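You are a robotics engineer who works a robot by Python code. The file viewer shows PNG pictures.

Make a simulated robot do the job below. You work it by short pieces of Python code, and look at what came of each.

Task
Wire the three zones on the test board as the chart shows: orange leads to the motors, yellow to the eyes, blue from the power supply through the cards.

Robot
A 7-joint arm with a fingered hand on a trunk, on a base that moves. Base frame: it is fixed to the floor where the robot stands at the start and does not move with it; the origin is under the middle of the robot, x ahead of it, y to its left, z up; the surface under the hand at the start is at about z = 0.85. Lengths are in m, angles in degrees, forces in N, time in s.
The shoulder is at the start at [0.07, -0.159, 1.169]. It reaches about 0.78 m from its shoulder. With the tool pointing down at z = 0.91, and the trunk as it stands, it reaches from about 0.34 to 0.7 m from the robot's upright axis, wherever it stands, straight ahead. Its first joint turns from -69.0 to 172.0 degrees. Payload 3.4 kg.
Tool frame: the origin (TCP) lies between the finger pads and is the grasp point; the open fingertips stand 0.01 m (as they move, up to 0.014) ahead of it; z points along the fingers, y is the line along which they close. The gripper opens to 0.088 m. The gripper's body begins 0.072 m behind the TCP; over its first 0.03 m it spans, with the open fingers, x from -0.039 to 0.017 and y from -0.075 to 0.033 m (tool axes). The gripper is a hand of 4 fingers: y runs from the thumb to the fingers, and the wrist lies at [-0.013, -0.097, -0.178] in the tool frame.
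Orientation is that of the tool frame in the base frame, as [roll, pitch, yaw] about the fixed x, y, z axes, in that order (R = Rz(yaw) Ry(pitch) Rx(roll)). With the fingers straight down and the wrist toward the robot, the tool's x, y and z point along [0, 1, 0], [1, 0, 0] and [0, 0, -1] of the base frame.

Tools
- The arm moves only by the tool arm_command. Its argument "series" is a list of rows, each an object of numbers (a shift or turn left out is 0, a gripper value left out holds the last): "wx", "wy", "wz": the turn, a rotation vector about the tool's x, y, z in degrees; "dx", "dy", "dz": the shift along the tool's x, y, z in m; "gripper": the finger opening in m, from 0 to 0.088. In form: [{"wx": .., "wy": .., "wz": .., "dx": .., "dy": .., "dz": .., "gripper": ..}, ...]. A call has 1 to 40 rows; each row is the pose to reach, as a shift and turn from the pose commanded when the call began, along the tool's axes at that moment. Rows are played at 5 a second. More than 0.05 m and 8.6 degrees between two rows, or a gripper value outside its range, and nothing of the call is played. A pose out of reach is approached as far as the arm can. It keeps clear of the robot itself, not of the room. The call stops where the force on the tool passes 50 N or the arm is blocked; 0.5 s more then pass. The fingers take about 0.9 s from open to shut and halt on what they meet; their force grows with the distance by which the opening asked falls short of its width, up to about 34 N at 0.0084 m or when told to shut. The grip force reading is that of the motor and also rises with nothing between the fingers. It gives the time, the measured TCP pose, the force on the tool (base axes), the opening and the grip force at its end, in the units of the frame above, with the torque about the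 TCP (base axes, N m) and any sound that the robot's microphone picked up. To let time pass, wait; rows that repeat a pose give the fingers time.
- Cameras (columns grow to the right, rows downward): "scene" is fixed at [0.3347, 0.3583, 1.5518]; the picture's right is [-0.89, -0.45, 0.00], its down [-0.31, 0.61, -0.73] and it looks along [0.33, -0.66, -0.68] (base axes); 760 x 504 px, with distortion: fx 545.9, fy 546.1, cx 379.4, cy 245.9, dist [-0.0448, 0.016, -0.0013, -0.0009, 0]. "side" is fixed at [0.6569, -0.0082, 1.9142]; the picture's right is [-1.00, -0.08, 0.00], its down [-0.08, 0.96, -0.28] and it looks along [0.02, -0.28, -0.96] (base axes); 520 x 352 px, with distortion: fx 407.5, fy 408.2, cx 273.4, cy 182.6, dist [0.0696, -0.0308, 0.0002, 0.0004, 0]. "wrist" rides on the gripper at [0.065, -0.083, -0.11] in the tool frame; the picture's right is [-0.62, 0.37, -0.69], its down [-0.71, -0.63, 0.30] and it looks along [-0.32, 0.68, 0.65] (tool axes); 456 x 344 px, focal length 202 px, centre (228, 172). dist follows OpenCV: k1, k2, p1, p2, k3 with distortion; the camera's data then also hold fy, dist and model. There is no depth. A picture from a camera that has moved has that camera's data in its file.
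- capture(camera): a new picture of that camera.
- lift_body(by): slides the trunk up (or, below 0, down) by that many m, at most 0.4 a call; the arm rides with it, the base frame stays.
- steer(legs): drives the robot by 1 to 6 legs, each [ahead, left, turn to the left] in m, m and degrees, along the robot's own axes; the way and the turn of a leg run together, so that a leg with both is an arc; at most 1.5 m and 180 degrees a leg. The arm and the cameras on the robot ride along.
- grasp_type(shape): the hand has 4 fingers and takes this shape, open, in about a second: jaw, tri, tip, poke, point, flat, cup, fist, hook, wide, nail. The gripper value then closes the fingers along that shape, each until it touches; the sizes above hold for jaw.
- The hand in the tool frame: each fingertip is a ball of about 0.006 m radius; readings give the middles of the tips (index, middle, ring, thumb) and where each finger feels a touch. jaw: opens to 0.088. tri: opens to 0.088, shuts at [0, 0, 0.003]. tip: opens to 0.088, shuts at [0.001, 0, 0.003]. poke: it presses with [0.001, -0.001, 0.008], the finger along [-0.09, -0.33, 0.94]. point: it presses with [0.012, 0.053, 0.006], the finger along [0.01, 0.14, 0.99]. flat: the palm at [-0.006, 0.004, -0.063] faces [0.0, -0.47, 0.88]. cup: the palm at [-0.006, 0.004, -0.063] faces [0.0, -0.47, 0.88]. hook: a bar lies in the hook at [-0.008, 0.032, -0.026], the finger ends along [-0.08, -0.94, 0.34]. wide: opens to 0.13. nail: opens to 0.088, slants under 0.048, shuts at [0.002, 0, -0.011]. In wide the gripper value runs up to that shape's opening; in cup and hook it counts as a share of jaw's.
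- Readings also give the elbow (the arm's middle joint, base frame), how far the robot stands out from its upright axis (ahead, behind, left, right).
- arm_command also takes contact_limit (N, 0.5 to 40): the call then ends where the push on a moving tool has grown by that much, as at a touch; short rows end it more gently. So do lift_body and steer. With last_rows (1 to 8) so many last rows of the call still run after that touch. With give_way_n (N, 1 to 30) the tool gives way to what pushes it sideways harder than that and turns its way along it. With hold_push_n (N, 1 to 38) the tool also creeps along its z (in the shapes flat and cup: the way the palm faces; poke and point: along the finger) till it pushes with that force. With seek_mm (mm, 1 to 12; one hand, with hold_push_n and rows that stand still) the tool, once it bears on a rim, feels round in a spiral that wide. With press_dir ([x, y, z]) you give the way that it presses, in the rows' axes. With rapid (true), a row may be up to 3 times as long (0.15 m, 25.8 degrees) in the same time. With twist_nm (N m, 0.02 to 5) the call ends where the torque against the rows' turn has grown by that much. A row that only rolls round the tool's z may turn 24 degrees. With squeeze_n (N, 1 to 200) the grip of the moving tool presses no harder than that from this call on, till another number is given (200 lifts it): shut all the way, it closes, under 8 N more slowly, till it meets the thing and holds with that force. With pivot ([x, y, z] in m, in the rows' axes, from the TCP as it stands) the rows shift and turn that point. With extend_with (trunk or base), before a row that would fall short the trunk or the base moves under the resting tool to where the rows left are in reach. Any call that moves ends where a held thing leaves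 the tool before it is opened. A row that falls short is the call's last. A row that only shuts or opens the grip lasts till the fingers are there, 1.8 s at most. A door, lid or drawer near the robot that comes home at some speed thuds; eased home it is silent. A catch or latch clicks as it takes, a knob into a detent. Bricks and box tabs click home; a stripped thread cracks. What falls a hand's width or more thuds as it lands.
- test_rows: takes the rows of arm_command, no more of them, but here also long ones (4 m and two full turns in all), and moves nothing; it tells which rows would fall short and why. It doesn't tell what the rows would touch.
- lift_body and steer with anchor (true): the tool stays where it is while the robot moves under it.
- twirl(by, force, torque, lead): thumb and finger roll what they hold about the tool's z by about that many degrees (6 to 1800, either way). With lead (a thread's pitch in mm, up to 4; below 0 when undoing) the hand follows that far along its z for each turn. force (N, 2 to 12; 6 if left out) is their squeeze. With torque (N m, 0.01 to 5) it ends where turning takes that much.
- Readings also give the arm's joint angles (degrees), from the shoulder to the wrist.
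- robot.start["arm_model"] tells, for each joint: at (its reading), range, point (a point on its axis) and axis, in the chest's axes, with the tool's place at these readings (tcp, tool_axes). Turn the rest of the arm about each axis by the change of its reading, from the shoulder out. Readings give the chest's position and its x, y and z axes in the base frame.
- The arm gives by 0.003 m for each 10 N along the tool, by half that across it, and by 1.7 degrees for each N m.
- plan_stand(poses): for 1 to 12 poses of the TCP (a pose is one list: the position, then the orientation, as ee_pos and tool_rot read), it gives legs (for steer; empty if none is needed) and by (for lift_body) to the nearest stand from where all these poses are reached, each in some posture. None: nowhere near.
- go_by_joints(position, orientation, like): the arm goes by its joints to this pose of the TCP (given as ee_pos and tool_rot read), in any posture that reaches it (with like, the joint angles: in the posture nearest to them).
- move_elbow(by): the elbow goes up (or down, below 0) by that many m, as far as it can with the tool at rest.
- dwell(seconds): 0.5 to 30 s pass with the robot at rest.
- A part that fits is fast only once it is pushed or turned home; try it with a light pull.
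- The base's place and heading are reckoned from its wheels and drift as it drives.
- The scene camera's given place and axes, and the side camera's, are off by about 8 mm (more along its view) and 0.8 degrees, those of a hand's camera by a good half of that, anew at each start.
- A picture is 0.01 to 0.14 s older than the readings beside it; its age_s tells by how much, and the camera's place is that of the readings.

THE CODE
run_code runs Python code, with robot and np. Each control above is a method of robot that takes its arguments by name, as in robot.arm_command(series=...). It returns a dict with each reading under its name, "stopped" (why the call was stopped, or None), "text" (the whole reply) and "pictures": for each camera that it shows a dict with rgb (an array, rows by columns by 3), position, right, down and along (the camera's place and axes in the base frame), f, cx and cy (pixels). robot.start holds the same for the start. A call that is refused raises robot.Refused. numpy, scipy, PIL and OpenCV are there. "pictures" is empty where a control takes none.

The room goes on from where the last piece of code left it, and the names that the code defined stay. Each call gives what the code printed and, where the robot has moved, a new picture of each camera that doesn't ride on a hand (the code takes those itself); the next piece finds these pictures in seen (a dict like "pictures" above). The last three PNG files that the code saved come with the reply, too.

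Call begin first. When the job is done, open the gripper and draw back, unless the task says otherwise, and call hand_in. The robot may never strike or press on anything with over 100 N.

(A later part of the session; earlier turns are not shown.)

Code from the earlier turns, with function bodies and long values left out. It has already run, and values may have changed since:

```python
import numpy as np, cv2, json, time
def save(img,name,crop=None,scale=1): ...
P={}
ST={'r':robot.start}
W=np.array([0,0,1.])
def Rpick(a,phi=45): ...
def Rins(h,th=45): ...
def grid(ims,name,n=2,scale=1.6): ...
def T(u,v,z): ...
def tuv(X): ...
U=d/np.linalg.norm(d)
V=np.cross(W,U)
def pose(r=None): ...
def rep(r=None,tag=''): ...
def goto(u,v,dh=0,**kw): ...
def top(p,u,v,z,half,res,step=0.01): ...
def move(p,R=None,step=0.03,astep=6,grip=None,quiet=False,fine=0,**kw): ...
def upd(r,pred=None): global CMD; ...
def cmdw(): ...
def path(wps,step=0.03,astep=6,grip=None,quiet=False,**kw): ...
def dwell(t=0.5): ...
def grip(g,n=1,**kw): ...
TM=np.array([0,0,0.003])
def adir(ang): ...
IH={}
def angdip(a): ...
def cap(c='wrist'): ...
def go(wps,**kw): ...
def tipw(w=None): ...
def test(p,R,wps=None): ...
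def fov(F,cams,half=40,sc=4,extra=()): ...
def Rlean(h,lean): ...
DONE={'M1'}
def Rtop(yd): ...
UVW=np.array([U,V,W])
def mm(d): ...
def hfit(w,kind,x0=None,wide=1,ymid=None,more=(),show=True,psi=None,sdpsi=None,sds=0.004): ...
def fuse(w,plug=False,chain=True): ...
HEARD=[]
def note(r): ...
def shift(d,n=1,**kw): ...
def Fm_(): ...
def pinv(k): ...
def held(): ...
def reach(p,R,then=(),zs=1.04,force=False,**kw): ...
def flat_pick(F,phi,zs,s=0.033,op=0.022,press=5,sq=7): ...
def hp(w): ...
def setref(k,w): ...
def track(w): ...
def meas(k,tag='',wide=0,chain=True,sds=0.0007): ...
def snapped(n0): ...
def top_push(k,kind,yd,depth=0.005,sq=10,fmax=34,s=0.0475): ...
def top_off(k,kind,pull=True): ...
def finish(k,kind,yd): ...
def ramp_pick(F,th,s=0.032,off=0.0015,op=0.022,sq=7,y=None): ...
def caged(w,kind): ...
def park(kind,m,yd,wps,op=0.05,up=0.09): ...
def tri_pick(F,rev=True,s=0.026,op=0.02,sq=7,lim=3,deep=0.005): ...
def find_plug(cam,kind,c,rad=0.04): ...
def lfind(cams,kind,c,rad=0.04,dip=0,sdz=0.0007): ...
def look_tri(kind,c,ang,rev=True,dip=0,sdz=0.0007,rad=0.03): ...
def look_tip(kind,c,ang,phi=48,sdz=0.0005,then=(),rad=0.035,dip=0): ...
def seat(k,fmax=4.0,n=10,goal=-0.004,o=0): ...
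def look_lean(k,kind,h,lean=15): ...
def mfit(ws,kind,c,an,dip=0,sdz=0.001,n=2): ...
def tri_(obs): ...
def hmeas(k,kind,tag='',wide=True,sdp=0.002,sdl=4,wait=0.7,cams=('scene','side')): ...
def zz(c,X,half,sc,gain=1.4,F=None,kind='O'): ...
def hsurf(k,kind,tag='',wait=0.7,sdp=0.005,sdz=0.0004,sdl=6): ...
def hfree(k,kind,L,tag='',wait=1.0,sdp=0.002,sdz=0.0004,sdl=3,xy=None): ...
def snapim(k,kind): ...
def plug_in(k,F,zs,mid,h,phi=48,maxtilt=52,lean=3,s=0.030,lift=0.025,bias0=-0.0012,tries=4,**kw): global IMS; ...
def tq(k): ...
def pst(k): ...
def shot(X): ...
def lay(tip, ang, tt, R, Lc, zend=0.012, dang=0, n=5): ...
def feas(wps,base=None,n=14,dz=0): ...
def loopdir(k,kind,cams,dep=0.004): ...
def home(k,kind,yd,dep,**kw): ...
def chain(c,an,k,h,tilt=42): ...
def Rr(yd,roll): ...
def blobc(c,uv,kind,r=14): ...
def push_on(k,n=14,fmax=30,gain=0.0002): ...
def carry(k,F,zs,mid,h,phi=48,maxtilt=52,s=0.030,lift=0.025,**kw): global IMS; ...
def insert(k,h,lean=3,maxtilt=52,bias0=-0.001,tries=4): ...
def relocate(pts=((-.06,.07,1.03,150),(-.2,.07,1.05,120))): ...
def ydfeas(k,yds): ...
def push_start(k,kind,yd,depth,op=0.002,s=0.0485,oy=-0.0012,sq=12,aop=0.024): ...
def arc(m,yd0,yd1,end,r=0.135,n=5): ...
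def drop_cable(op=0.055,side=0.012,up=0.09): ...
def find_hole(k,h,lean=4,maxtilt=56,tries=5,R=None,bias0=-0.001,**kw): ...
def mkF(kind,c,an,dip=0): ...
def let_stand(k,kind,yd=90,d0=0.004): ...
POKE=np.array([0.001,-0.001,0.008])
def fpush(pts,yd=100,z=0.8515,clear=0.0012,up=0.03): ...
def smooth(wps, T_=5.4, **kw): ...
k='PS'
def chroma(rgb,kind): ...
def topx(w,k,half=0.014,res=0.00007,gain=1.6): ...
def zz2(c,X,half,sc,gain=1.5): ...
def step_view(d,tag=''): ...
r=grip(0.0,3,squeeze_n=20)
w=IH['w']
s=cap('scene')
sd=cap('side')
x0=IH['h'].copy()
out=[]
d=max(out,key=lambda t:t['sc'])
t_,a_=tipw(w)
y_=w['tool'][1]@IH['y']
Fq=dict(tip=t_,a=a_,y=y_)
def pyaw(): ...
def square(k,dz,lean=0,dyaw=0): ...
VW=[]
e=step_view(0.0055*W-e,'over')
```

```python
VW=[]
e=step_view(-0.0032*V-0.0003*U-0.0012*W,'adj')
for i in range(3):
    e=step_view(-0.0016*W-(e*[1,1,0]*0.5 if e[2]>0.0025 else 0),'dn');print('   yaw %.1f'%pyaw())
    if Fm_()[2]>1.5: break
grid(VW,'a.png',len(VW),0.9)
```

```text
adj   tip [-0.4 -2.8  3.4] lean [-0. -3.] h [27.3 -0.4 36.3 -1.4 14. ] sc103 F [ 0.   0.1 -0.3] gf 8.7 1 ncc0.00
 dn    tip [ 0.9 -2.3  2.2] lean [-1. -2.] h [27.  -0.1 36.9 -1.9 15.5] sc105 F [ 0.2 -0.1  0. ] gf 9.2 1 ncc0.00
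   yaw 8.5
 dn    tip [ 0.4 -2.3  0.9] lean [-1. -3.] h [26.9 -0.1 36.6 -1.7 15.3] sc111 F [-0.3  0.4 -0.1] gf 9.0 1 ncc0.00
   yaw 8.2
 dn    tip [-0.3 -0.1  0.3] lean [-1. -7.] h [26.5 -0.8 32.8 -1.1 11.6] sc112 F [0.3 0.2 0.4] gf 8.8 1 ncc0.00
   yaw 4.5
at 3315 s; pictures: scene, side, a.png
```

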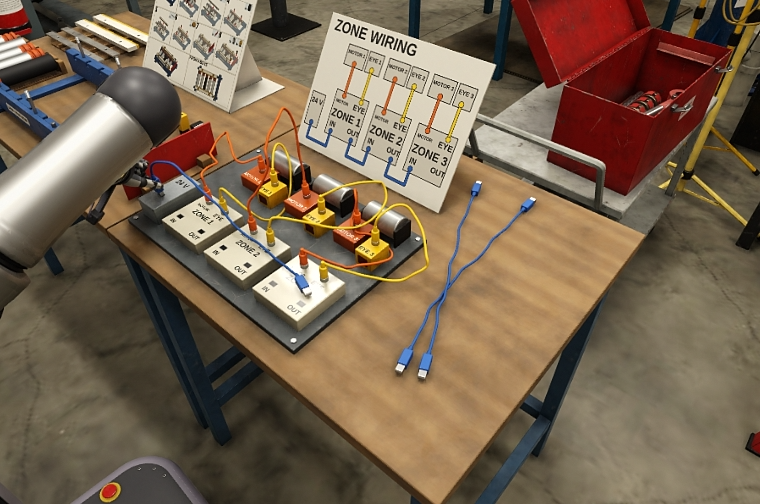

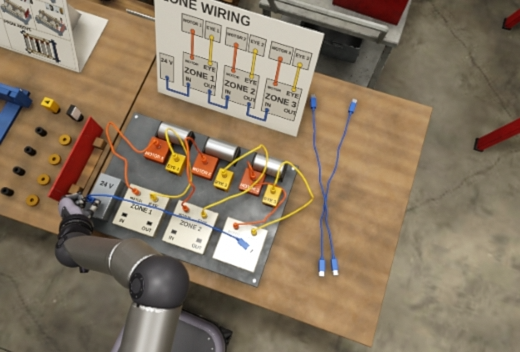

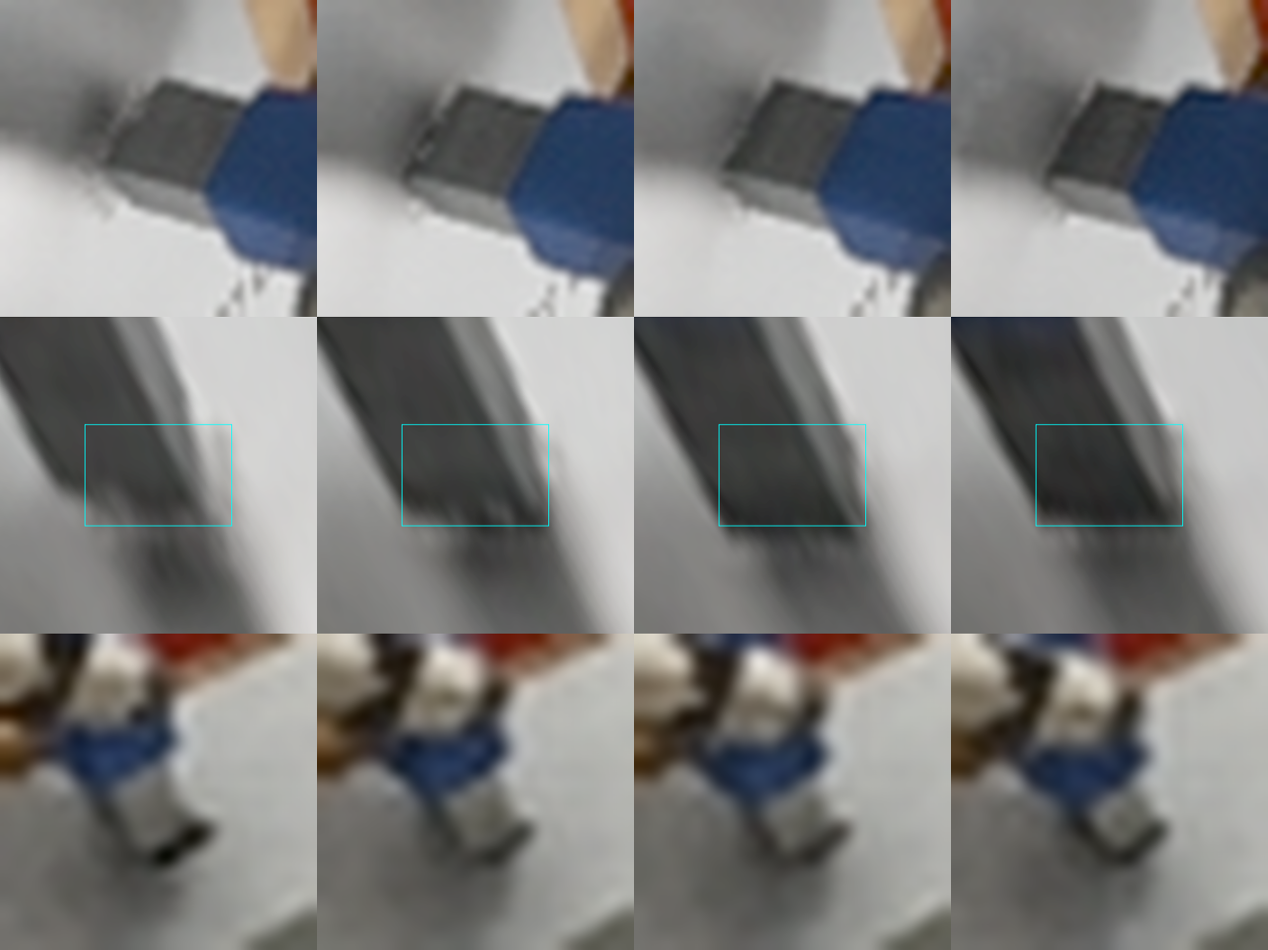

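```python
VW=[];IH['sdpsi']=1.0
for i in range(5):
    pv=pinv(k)*[1,1,0];L=np.linalg.norm(pv);f=Fm_()[2];tgt=2.5 if L>0.0018 else 6
    e=step_view(np.clip((f-tgt)*0.0005,-0.0015,0.0008)*W-pv*min(0.7,0.0018/max(L,1e-6)),'seat');print('   yaw %.1f'%pyaw(),mm(pinv(k)))
    if not held() or np.linalg.norm(e[:2])>0.003 or e[2]<-0.005: break
grid(VW,'a.png',len(VW),0.85)
```

```text
seat  tip [-0.7  1.5 -0.4] lean [-1. -9.] h [26.9  0.3 30.1 -0.8 10.8] sc112 F [-0.3  0.2  0.9] gf 10.4 1 ncc0.00
   yaw 3.4 [-1.  -2.8 26.1]
 seat  tip [-0.9  2.2 -1. ] lean [-1. -6.] h [26.1 -0.3 33.7 -1.2  8.3] sc120 F [-1.1 -0.4  2.2] gf 19.6 1 ncc0.00
   yaw 1.2 [-1.1 -0.3 25. ]
 seat  tip [-0.7  1.5 -0.6] lean [-0. -5.] h [25.6 -0.1 33.9 -1.   8. ] sc107 F [-2.4 -0.6  3.7] gf 20.3 1 ncc0.00
   yaw 1.0 [-0.8 -0.9 24.8]
 seat  tip [-0.3  1.  -2.7] lean [-0. -4.] h [25.5  0.1 35.8 -1.   8.7] sc80 F [-2.8 -0.4  3.6] gf 20.0 1 ncc0.00
   yaw 1.8 [-0.3 -0.6 22.7]
 seat  tip [-0.3  1.5 -3.7] lean [ 0. -2.] h [25.5  0.  37.  -1.1  9.1] sc83 F [-2.9 -0.6  4. ] gf 19.8 1 ncc0.00
   yaw 2.1 [-0.2  0.4 21.7]
at 3322 s; pictures: scene, side, a.png
```

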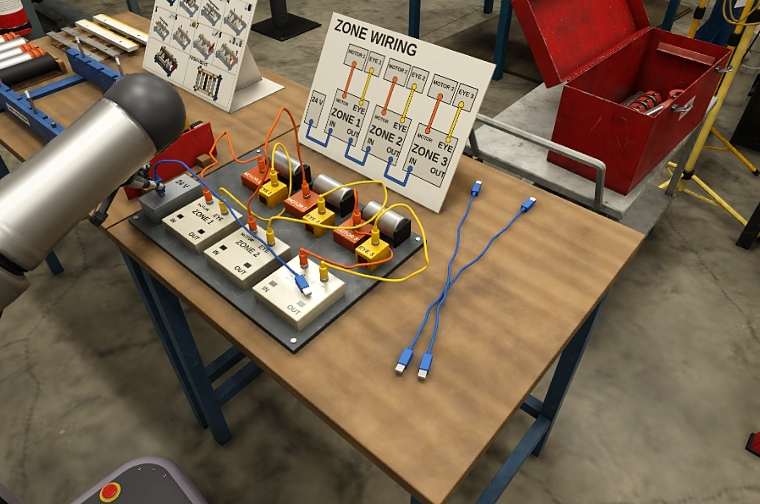

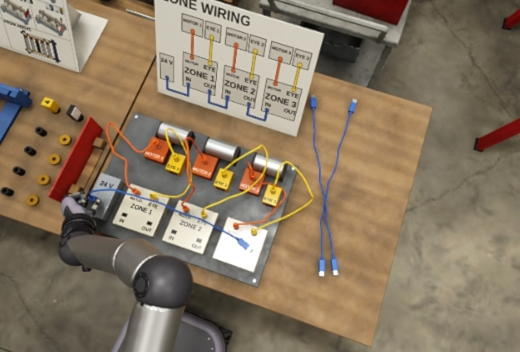

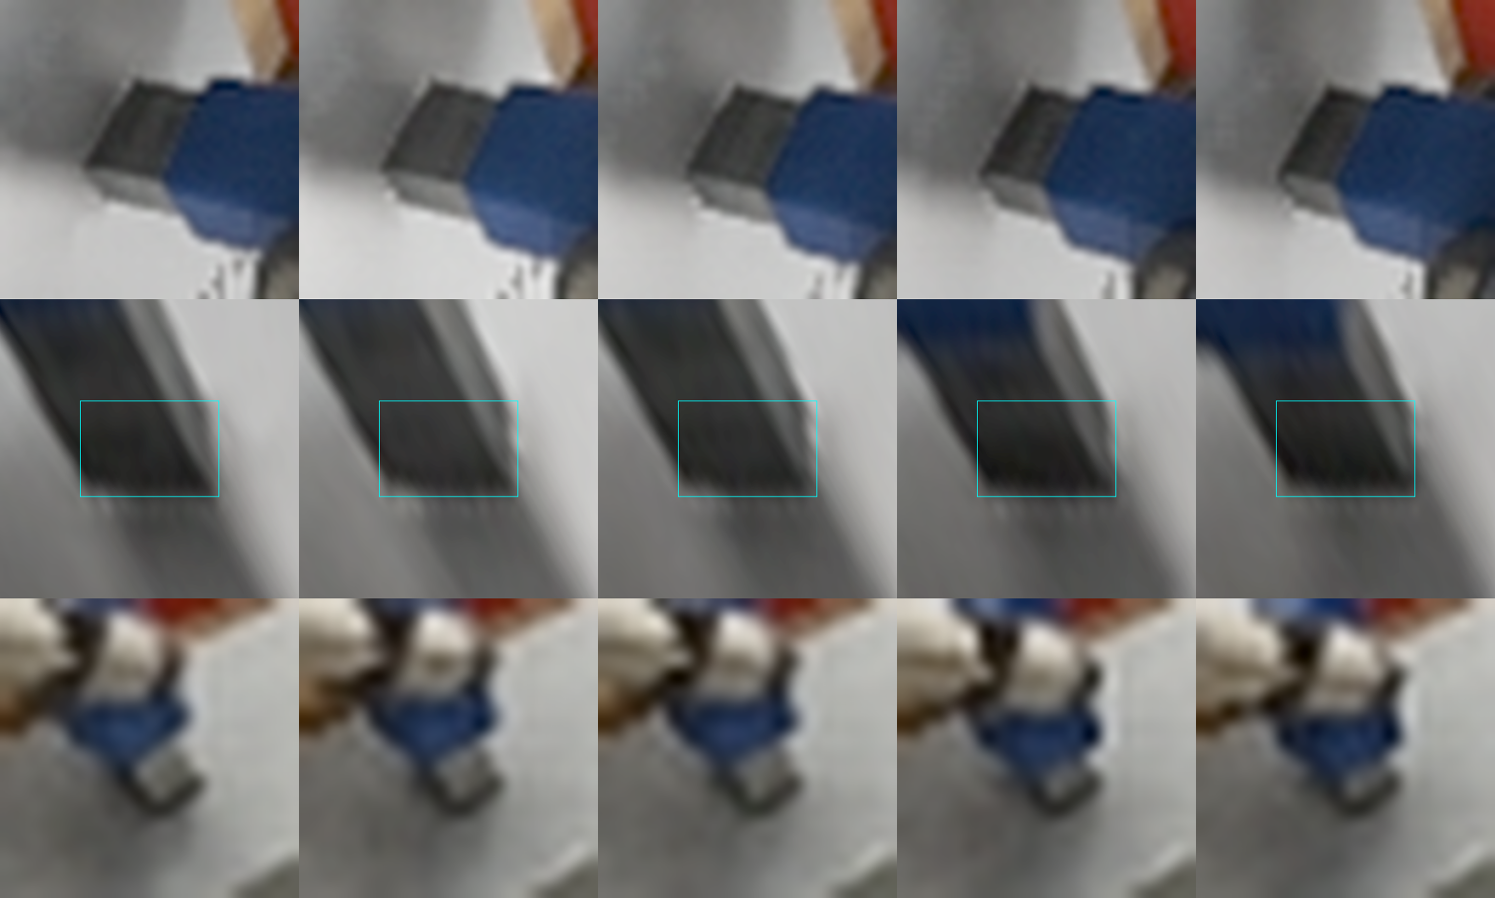

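```python
def pinch_home(k,n=8,fmax=20,dz=0.0016):
    n0=len(HEARD);s0=IH['h'][0]
    for i in range(n):
        f=Fm_();pv=pinv(k)*[1,1,0];lat=np.clip(f[0]*0.0003,-0.0008,0.0008)*U+np.clip(f[1]*0.0003-0.3*(pv@V),-0.0008,0.0008)*V
        e=step_view(lat-dz*W,'push');print('    pin',mm(pinv(k)),[None if t is None else [round(x*1e3) for x in t] for t in ST['r'].get('touch',[])])
        if snapped(n0): DONE.add(k);print('SNAP');return True
        if not held() or Fm_()[2]>fmax or s0-IH['h'][0]>0.005 or abs(IH['h'][1])>0.0035: return False
    return False
VW=[];ok=pinch_home(k,7,16);grid(VW[-5:],'a.png',len(VW[-5:]),0.85)
```

```text
push  tip [ 0.1  1.  -4.2] lean [ 0. -1.] h [25.5  0.1 38.  -1.2 10.2] sc78 F [-2.9 -0.2  5.6] gf 20.5 1 ncc0.00
    pin [ 0.2  0.4 21.3] [[0, 7, 4], None, None, [-3, -9, 2]]
 push  tip [-0.1  1.2 -4.6] lean [-0. -3.] h [25.3  0.5 36.8 -1.2 10.7] sc81 F [-1.5 -1.2  6.1] gf 19.7 1 ncc0.00
    pin [-0.2 -0.  20.7] [[0, 8, 4], None, None, [-3, -8, 3]]
 push  tip [-0.5  1.1 -4.9] lean [-0. -4.] h [25.   0.4 35.3 -1.2  9.8] sc75 F [-1.8 -0.6  8.1] gf 20.8 1 ncc0.00
    pin [-0.6 -0.8 20. ] [[0, 7, 4], None, None, [-3, -8, 2]]
 push  tip [-1.1  1.9 -5. ] lean [-1. -6.] h [25.   0.3 33.5 -1.3  9.7] sc77 F [-0.9 -0.8  8.9] gf 20.5 1 ncc0.00
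    pin [-1.3 -0.7 19.8] [[0, 8, 4], None, None, [-5, -7, 2]]
 push  tip [-1.1  1.9 -5.5] lean [-1. -7.] h [24.8  0.1 32.9 -1.3  9.2] sc75 F [-0.9 -0.9 10.8] gf 20.0 1 ncc0.00
    pin [-1.3 -1.  19.1] [[0, 7, 4], None, None, [-4, -8, 2]]
 push  tip [-1.1  2.2 -6.2] lean [-1. -8.] h [24.7 -0.  32.1 -1.2  9.3] sc74 F [-0.3 -0.5 13.3] gf 20.2 1 ncc0.00
    pin [-1.4 -1.1 18.2] [[0, 8, 4], None, None, [-4, -9, 2]]
   HEARD snap
 push  tip [-0.4  0.4 -9.4] lean [-1. -6.] h [24.5  0.5 34.  -1.4 10.1] sc64 F [ 0.  -0.2 14.9] gf 19.9 1 ncc0.00
    pin [-0.6 -2.  15. ] [[-1, 7, 4], None, None, [-3, -8, 2]]
SNAP
at 3330 s; pictures: scene, side, a.png
```

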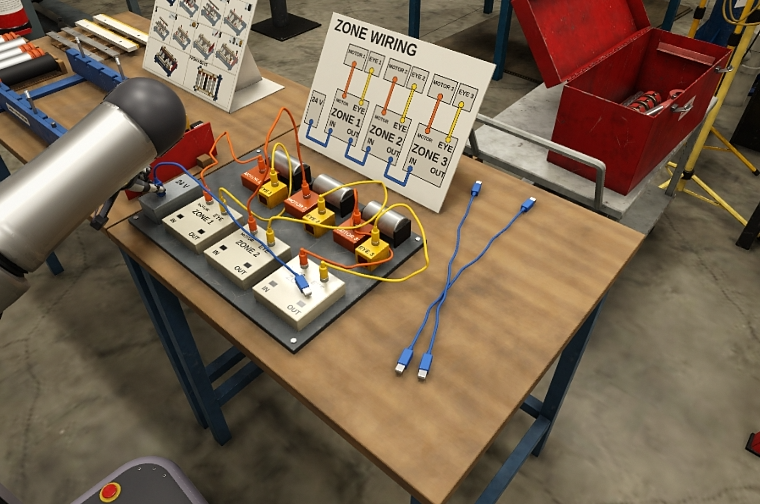

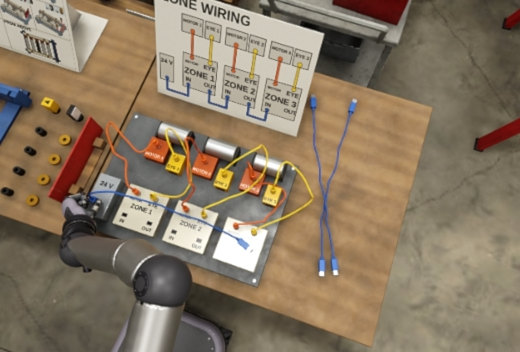

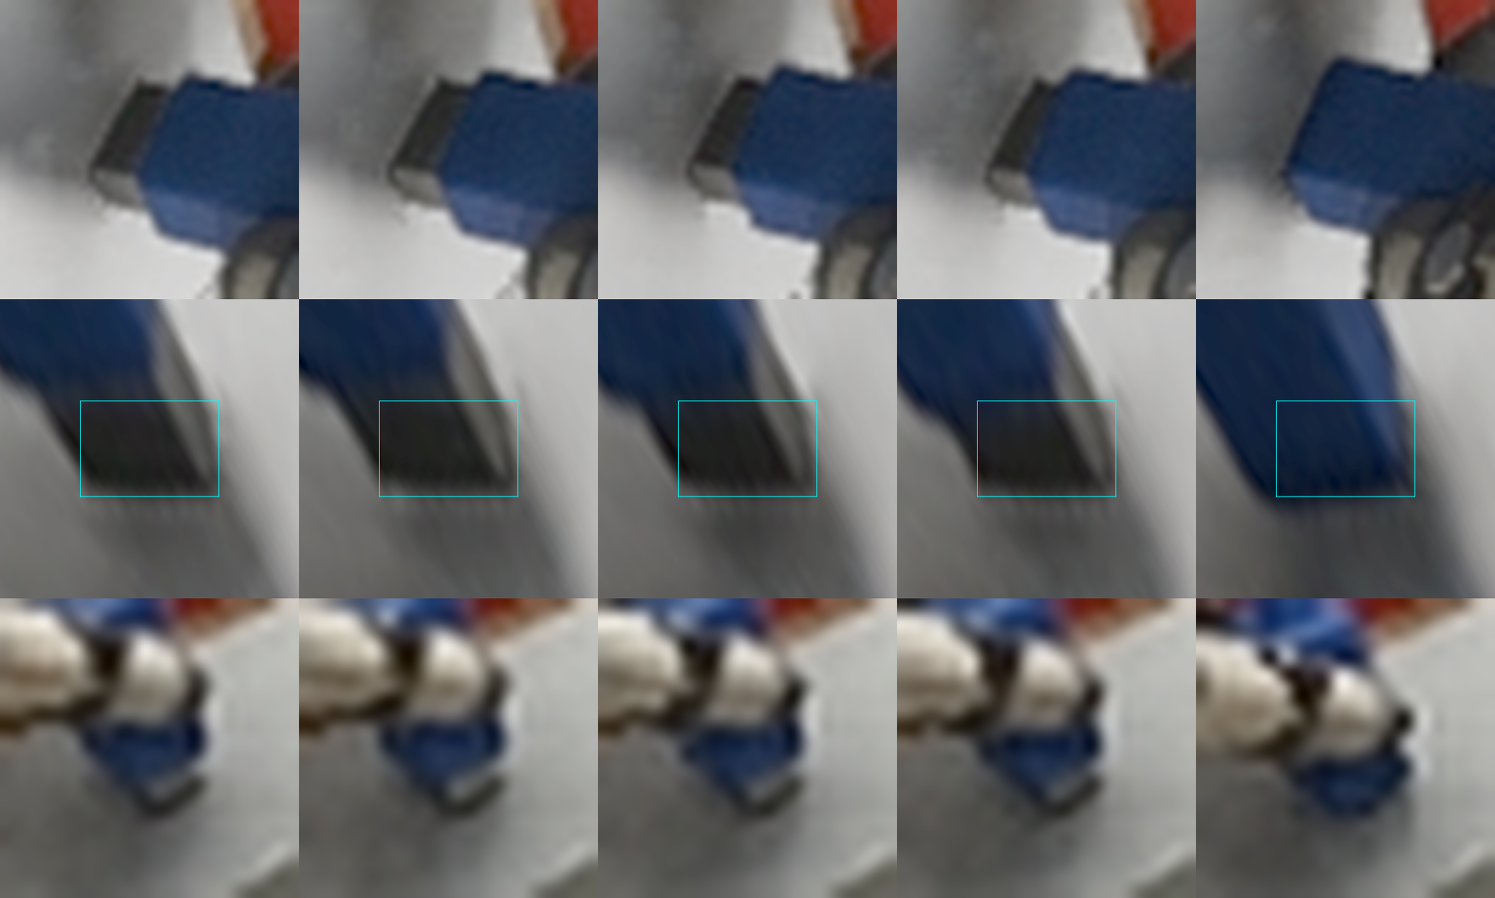

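```python
def pinch_off(k,back=0.06):
    for i in range(10):
        f=Fm_()[2];shift(np.clip((f+2.5)*0.0004,0.0008,0.003)*W);note(dwell(0.5))
        if Fm_()[2]<-1.8: break
    print('   pull',np.round(Fm_(),1),'z %.1f'%((pose()[0]-P[k])[2]*1e3),held());a=zz2(cap(),P[k]+0.01*W,30,7,1.8)
    note(grip(0.023,2));note(dwell(0.5));p,R=pose();shift(0.003*W,1);shift(-0.03*V+0.012*W,4,contact_limit=3);note(dwell(0.5));b=zz2(cap(),P[k]+0.015*W,30,7,1.8)
    shift(-(back-0.03)*V+0.015*W,3,contact_limit=3);note(dwell(0.5));return [a,b]
ims=pinch_off(k);grid(ims,'a.png',2,1.2);w=cap();save(w['rgb'],'b.png',None,1.6);rep()
```

```text
pull [ 2.3 -1.4 -3. ] z 17.6 True
 t 3341.1 uvz [-0.4397 -0.0077  0.9526] Fuvw [-0.4 -0.4 -0.5] w 0.021 gf 0.1 q [ 114   -3   60  118   31   50 -121]   {'mean force': [0.15, -0.03, 0.48]}
at 3341 s; pictures: scene, side, a.png, b.png
```

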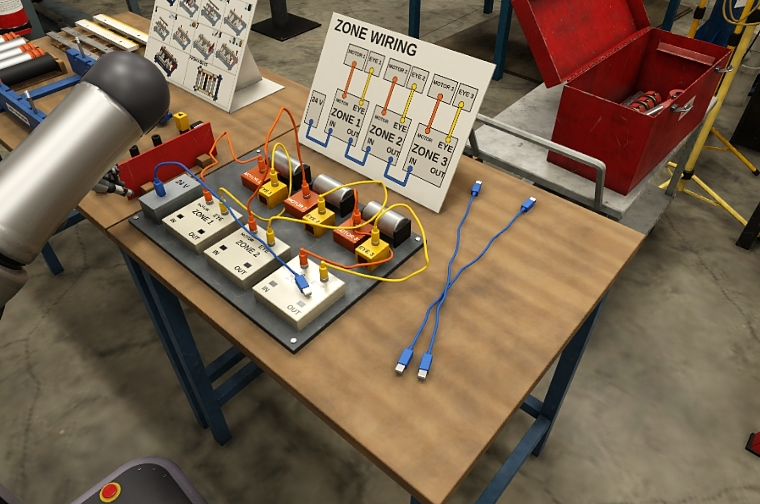

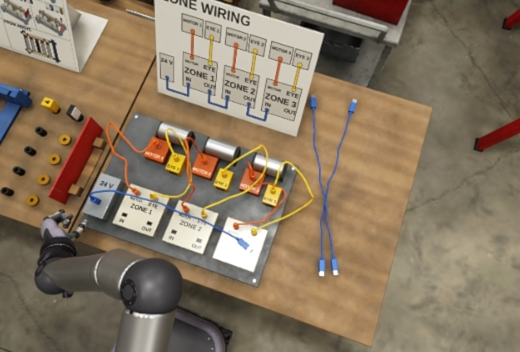

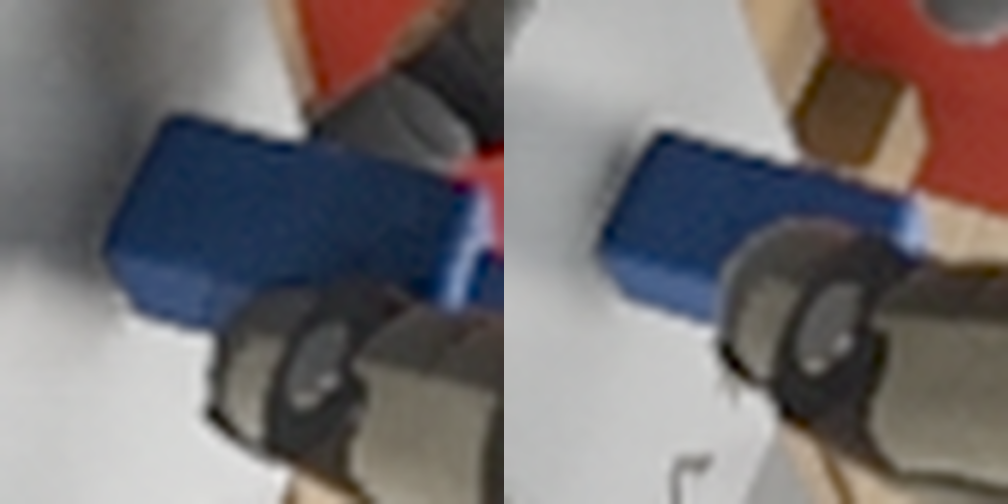

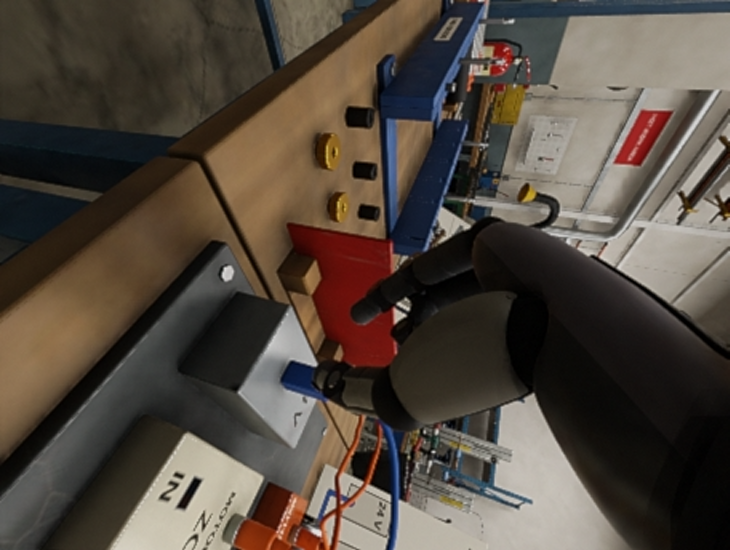

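```python
p,R=cmdw();go([(T(-.43,-.03,1.06),R),(T(-.36,-.03,1.09),Rtop(140))],quiet=True)
s=cap('scene');sd=cap('side');F=lfind([s,sd],'B',(-.04,.06,.8967),0.03);save(top(sd,-.08,.06,.895,.09,.00025,0.02),'a.png');rep()
c=tuv(F['c']);an=angdip(F['a'])[0]
for base in (None,(-.15,-.4),(-.2,-.4),(-.2,-.35),(-.3,-.4)):
    g=T(-.055,.05,.898)
    o=[round(feas([(g+0.035*W,Rpick(adir(a_),25)),(g,Rpick(adir(a_),25)),(g+0.08*W,Rpick(adir(a_),10)),(T(-.2,.04,1.02),Rins(adir(90),25)),(P['Z1I']+0.06*W,Rins(adir(90),45)),(P['Z1I']+0.015*W,Rins(adir(90),42))],base,12)[0]) for a_ in (-95,-110)]
    print(base,o)
```

```text
found [361.821  -0.058   0.076 342.   ]
B centre [-0.0536  0.0732  0.8977] ang/dip [-19.4   2.5] y [-0.33 -0.94  0.  ] sc 469 sg [0.4 0.4 0.6 0.8 1.9 2.1]
 t 3344.1 uvz [-0.3591 -0.0302  1.0908] Fuvw [ 0.1 -1.1  0.4] w 0.021 gf 0.0 q [ 129   24   75  122   94   47 -130]   {}
None [16, 6]
(-0.15, -0.4) [10, 9]
(-0.2, -0.4) [8, 8]
(-0.2, -0.35) [3, 2]
(-0.3, -0.4) [11, 3]
at 3344 s; pictures: scene, side, a.png
```

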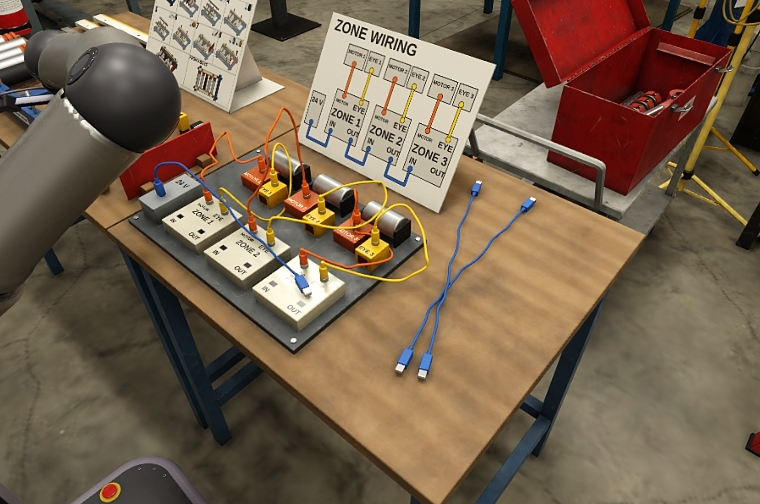

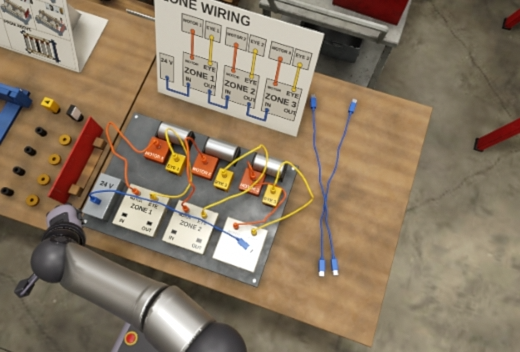

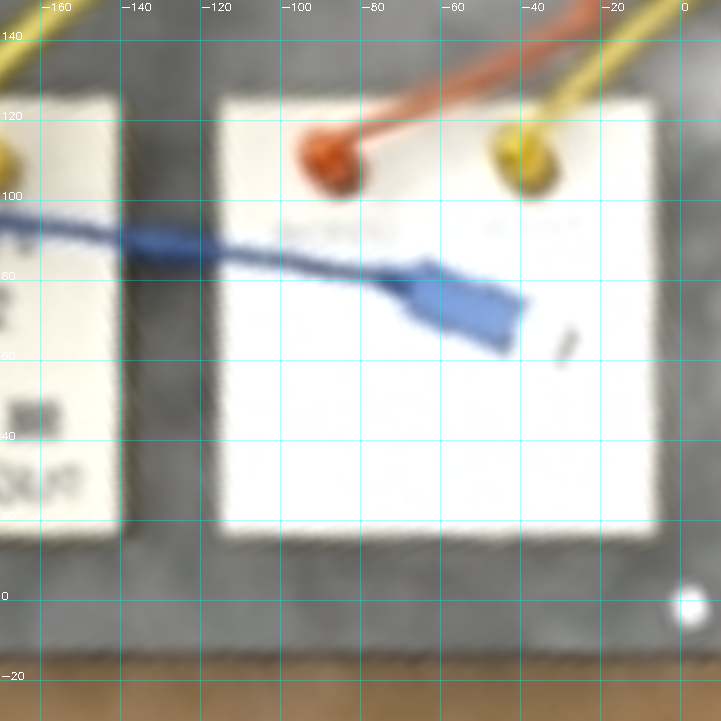

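```python
def fpush(pts,yd=100,z=0.8515,clear=0.0012,up=0.03,roll=0,zs=1.04):
    R=Rr(yd,roll);o=R@(POKE-[0,0,0.006])-0.006*W
    if ST['r']['shape']!='poke': upd(robot.grasp_type(shape='poke'))
    g=T(*pts[0],z)-o
    reach(g+up*W,R,[(g,R)]+[(T(*pts[-1],z)-o,R)],zs=zs);dwell(0.5);w=fuse(cap(),chain=False);dd=(cmdw()[0]-w['tool'][0])*[1,1,0];print('corr',mm(dd),w['ks']);o=o-dd;g=g+dd
    r=move(g-0.002*W,R,step=0.005,contact_limit=1.5,quiet=True);p=pose()[0];print('down',tuv(p+o),r['stopped'] is not None,r['contact_force'],r.get('touch'))
    if (p+o)[2]>z+0.006: shift(up*W,3);return False
    zc=max(p[2]+o[2],z)+clear if (p+o)[2]<z+0.003 else z+clear+0.001
    r=path([(T(*q,zc)-o,R) for q in pts],step=0.005,contact_limit=4,quiet=True);print('end',tuv(pose()[0]+o),r['stopped'],r['contact_force'])
    p,_=cmdw();d=T(*pts[-2],0)-T(*pts[-1],0);d/=np.linalg.norm(d);path([(p+0.003*d,R),(p+0.003*d+up*W,R)],step=0.012,quiet=True);return True
upd(robot.grasp_type(shape='poke'));print(ST['r']['fingertips'])
R=Rr(135,18);reach(T(-.05,.02,1.04),R,[(T(-.026,.08,.9),R),(T(-.068,.035,.9),R)],zs=1.09)
fpush([(-.026,.081),(-.032,.061),(-.044,.046),(-.058,.038),(-.067,.036)],135,.8912,roll=18,up=0.05)
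p,R=cmdw();go([(T(-.04,.03,.97),Rtop(160))],quiet=True);dwell(0.5);w=fuse(cap(),chain=False);save(w['rgb'],'a.png',None,1.6);save(top(w,-.07,.06,.897,.07,.0002,0.02),'b.png')
```

```text
[[0.0016, 0.006, 0.0039], [-0.0071, -0.0031, -0.0372], [-0.0211, -0.0057, -0.0441], [0.0099, 0.0004, -0.0329]]
posture [166.  96.  30. 126. -71. -52. -17.] margin 6
corr [-0.5  0.6  0. ] ['Z2I', 'Z2O', 'Z3O']
down [-0.0219  0.0798  0.8917] False [-0.2, 0.3, 0.4] None
end [-0.0673  0.0362  0.8916] None [0.7, -0.4, 0.5]
at 3363 s; pictures: scene, side, a.png, b.png
```

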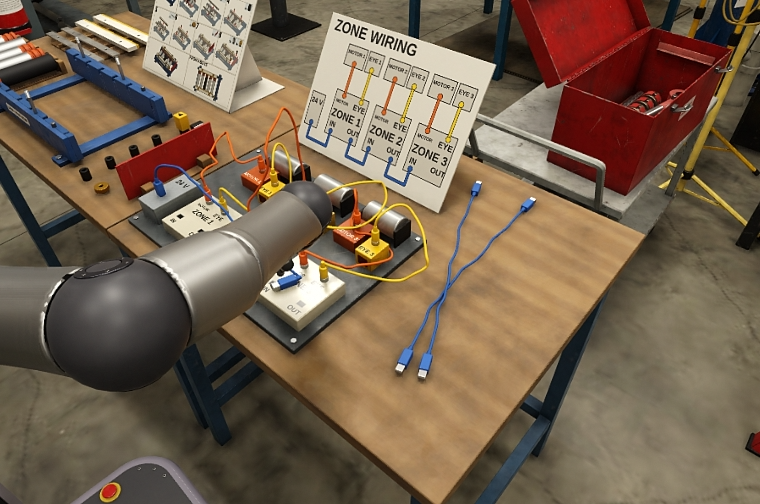

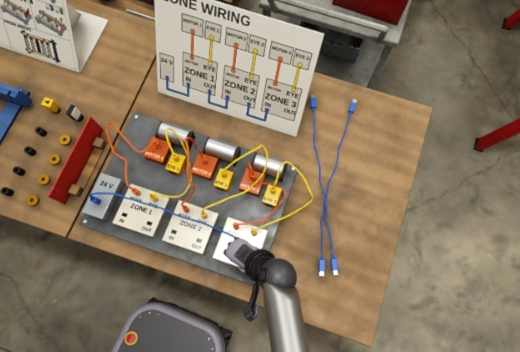

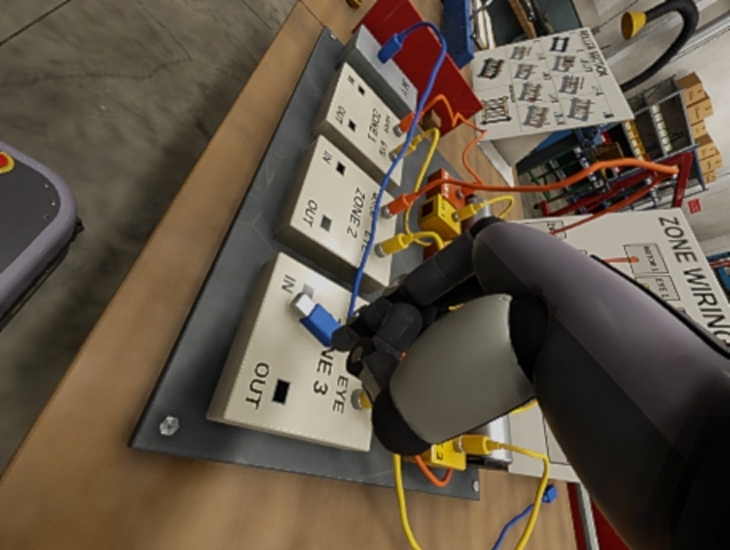

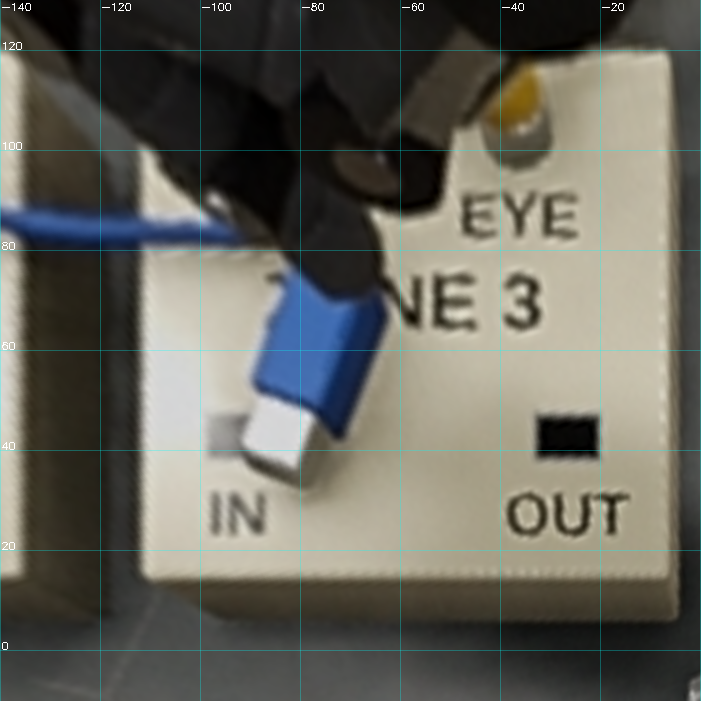

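```python
k='Z1I';h=90;F=lfind([w],'B',(-.075,.058,.8967),0.015);c=tuv(F['c']);an=angdip(F['a'])[0];print(TM)
g=T(*c);g2=T(-.075,.04,.898);a2=adir(-174)
mid=[(T(-.09,.04,.95),Rpick(a2,40)),(T(-.14,.04,1.0),Rpick(adir(-150),15)),(T(-.22,.035,1.02),Rins(adir(65),10)),(T(-.31,.035,1.0),Rins(adir(85),30))]
ch=[(g+0.035*W,Rpick(adir(an),0)),(g,Rpick(adir(an),0)),(g2,Rpick(a2,0)),(g2,Rpick(a2,50))]+mid+[(P[k]+0.06*W,Rins(adir(h),42)),(P[k]+0.015*W,Rins(adir(h),42))]
print(test(None,None,ch)[:200]);print(ST['r']['joint angles'])
for base in (None,(-.3,-.45),(-.35,-.45),(-.3,-.4),(-.2,-.45)): print(base,feas(ch,base,14)[:2])
```

```text
found [229.419  -0.078   0.062  78.   ]
B centre [-0.0761  0.0629  0.8956] ang/dip [69.3 -2.6] y [ 0.94 -0.35 -0.02] sc 181 sg [0.6 0.7 0.7 1.6 2.3 2.4]
[0.    0.    0.003]
would fall short: row 11, 12, 13, 14 (row 11: joint 6, 7 at its end (1 is at the shoulder); short by 0.005 m and 13.0 degrees; another posture of the arm reaches the last pose; with extend_with the ro
[140.2, 64.0, 24.5, 109.9, -40.8, -43.5, -63.4]
None (np.float64(15.106183837771113), array([114.4069,  22.5003,  44.6767,  94.088 , 103.9834,  91.4438, -14.4562]))
(-0.3, -0.45) (np.float64(22.016874837750123), array([113.6769,  19.2512,  36.9443,  78.6311, 106.8405,  87.22  , -28.7822]))
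(-0.35, -0.45) (np.float64(24.408785178789884), array([122.4252,   5.0243,   6.9039,  78.894 , 132.0364,  67.321 , -43.0033]))
(-0.3, -0.4) (np.float64(12.40010810250621), array([107.3731,  34.9782,  54.6621,  94.7831,  91.5076,  99.4875, -18.1195]))
(-0.2, -0.45) (np.float64(3.8089586047663317), array([ 92.3813,  17.4674,  73.9527,  72.4118,  85.2536, 111.191 , -19.1813]))
at 3363 s; pictures: scene, side
```

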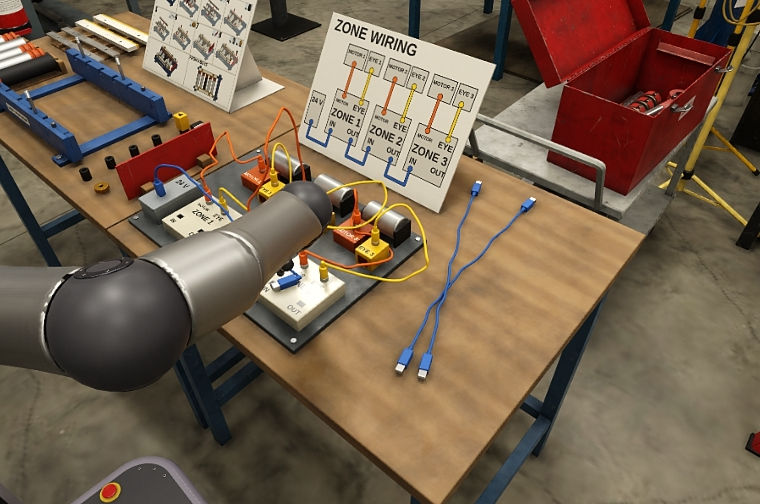

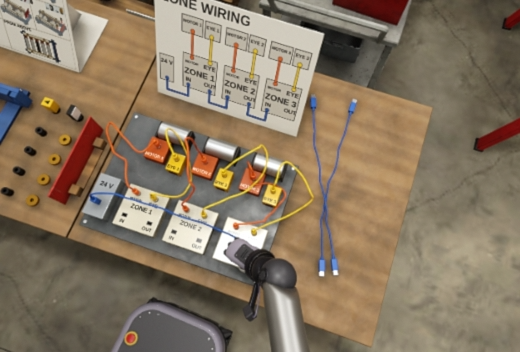

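```python
F=mfit([w],'B',(-.075,.058,.8967),-111,sdz=0.0006);c=tuv(F['c']);an=angdip(F['a'])[0];g=T(*c)
ch=[(g+0.035*W,Rpick(adir(an),0)),(g,Rpick(adir(an),0)),(g2,Rpick(a2,0)),(g2,Rpick(a2,50))]+mid+[(P[k]+0.06*W,Rins(adir(h),42)),(P[k]+0.015*W,Rins(adir(h),42))]
print(test(None,None,ch)[:200])
for base in (None,(-.3,-.45),(-.35,-.45),(-.3,-.4),(-.38,-.42)): print(base,feas(ch,base,14)[:2])
```

```text
B centre [-0.0745  0.0602  0.899 ] ang/dip [-113.7    5.4] y [-0.92  0.4   0.02] sc 246 sg [0.4 0.4 0.6 1.5 2.1 2.2]
every row is in reach
None (np.float64(4.271460126991457), array([ 92.9879,  67.9377,  75.5701, 106.2354, -67.7221, -48.3018, -42.4772]))
(-0.3, -0.45) (np.float64(22.415654144329793), array([125.94  ,  42.2916,  19.7481,  87.1107,  -4.9208, -39.7709, -88.8899]))
(-0.35, -0.45) (np.float64(23.57741149856895), array([ 73.2696,  64.0808, 102.2541,  80.3959, -64.5063, -65.5505, -61.6693]))
(-0.3, -0.4) (np.float64(14.722254378823664), array([ 137.6373,   38.2815,    3.6378,  100.9962,   12.4966,  -34.4136, -104.2568]))
(-0.38, -0.42) (np.float64(15.093715671532038), array([131.4938,  49.1514,   9.9094,  84.397 ,  -2.9834, -47.5593, -98.7282]))
at 3363 s; pictures: scene, side
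```

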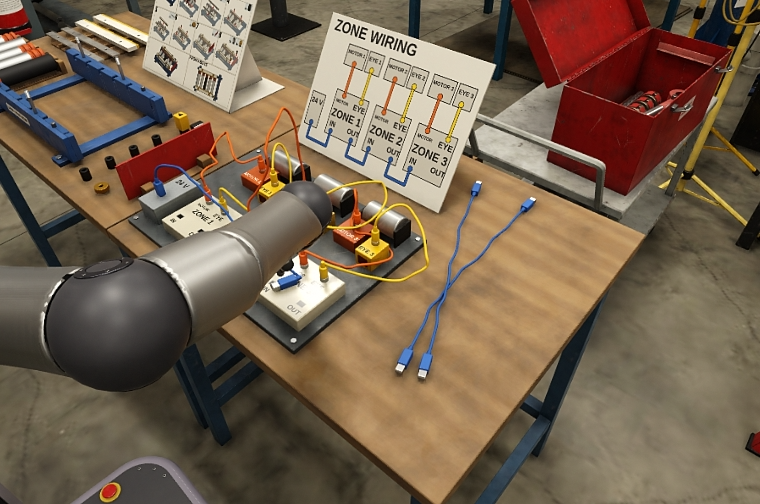

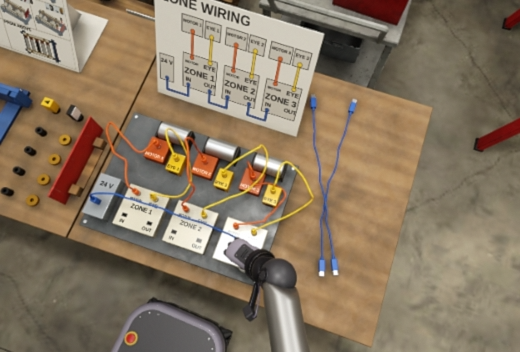

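```python
go([(T(-.04,.0,1.05),Rtop(160))],quiet=True);upd(robot.grasp_type(shape='tip'));grip(0.021,1)
goto(-.32,-.45)
relocate(((-.06,.01,1.03,160),(-.17,-.01,1.04,135)))
Rp=Rpick(adir(an),0);reach(g+0.06*W-0.02*Rp[:,0],Rp,ch[1:],zs=1.05);print(test(None,None,ch)[:200]);dwell(0.5);w=fuse(cap(),chain=False);print(w['ks'])
F=mfit([w],'B',(c[0],c[1],.897),an,sdz=0.0007);s=cap('scene');save(fov(F,[w,s]),'a.png',None,1.6);save(w['rgb'],'b.png',None,1.6)
```

```text
base [-0.3245 -0.4443  0.    ] -107.44274697433335 None
reloc 8 rms 0.47 d [-2.  -0.6  0.3] dyaw 0.11
base [-0.3255 -0.4451  0.    ] -107.33772825209111
every row is in reach
['Z2I', 'Z2O', 'Z3I', 'Z3O']
B centre [-0.0749  0.06    0.8985] ang/dip [-111.8    3. ] y [-0.93  0.37 -0.01] sc 254 sg [0.3 0.3 0.6 0.8 1.6 1.8]
at 3375 s; pictures: scene, side, a.png, b.png
```

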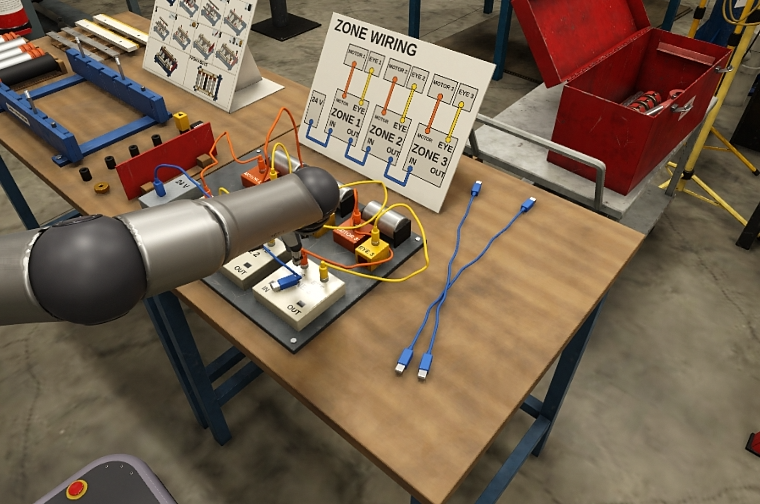

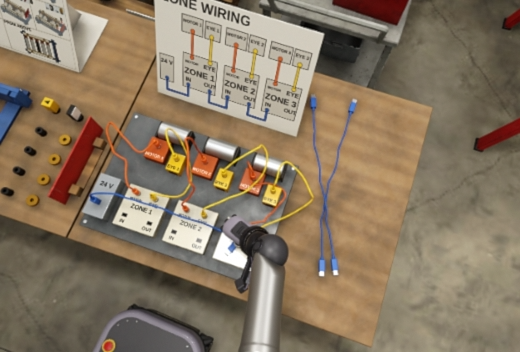

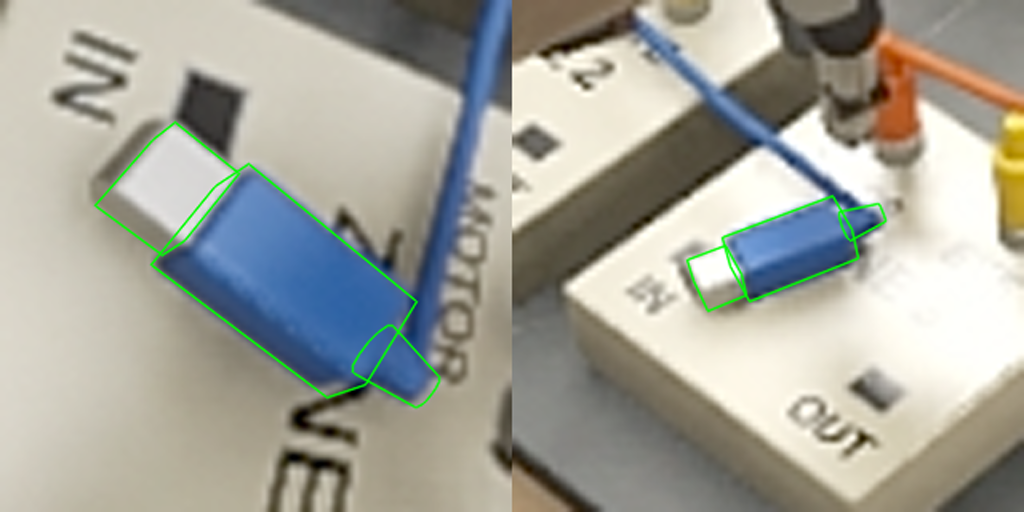

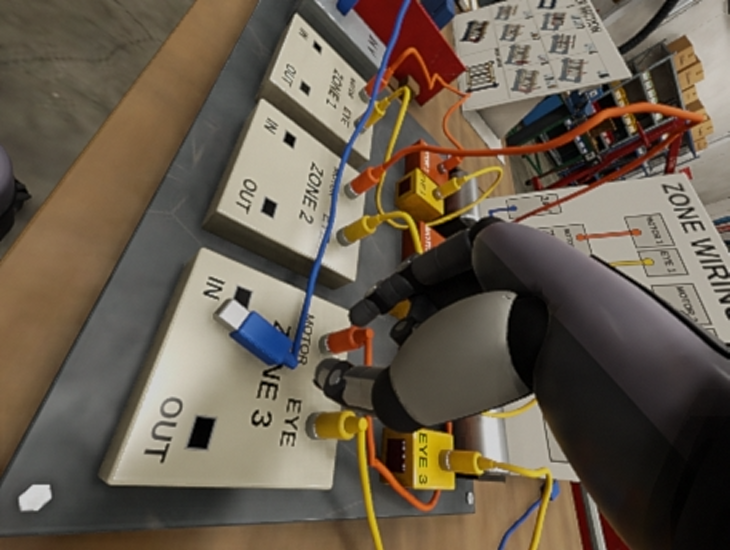

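```python
F1,im=flat_pick(F,0,.8912,s=0.0255,op=0.021,press=4,sq=7);print(held())
if F1 is not None and held():
    p,R=cmdw();go([(p+0.007*W,R)],quiet=True,step=0.004)
    R2=Rpick(a2,0);g2=T(-.072,.04,.8912+.007)-R2@TM
    go([(g2+0.008*W,R2)],quiet=True,step=0.008,astep=5);note(dwell(0.5));w=fuse(cap(),chain=False);hfit(w,'B');print(held())
    r=move(g2-0.002*W,R2,step=0.003,contact_limit=2);w2=cap()
    grid([zz(w,w['tool'][0],60,5),zz(w2,w2['tool'][0],60,5)],'a.png',2,1.1)
```

```text
B centre [-0.0743  0.0597  0.8997] ang/dip [-112.7    5.6] y [-0.92  0.39 -0.  ] sc 188 sg [0.3 0.3 0.5 1.  1.3 2. ]
tips above surface [6.  6.8] touch [True, False, False, True] [-0.6, 0.2, 2.9] lateral -1.4
hand [25.8  1.2 83.4  2.2  0.1 -0.1] sc 94
  w 0.0095 gf 7.1
True
hand [26.   1.8 82.5  1.4  0.  -2. ] sc 85
True
e 1.3mm 0.4deg t 3387.8 uvz [-0.0725  0.0411  0.8995] Fuvw [-0.3  0.7 -0.4] w 0.011 gf 6.8 q [137  26  -3 114 -16  13 -17] STOP: stopped in row 4: the force on the tool changed by as much as was asked; the commanded pose now lies on the row's line, as far along as the tool got {'touch': [[0.0002, 0.0077, 0.0031], None, None, [-0.0002, -0.007, 0.0022]], 'stopped in row 4': "the force on the tool changed by as much as was asked; the commanded pose now lies on the row's line, as far along as the tool got"}
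at 3388 s; pictures: scene, side, a.png
```

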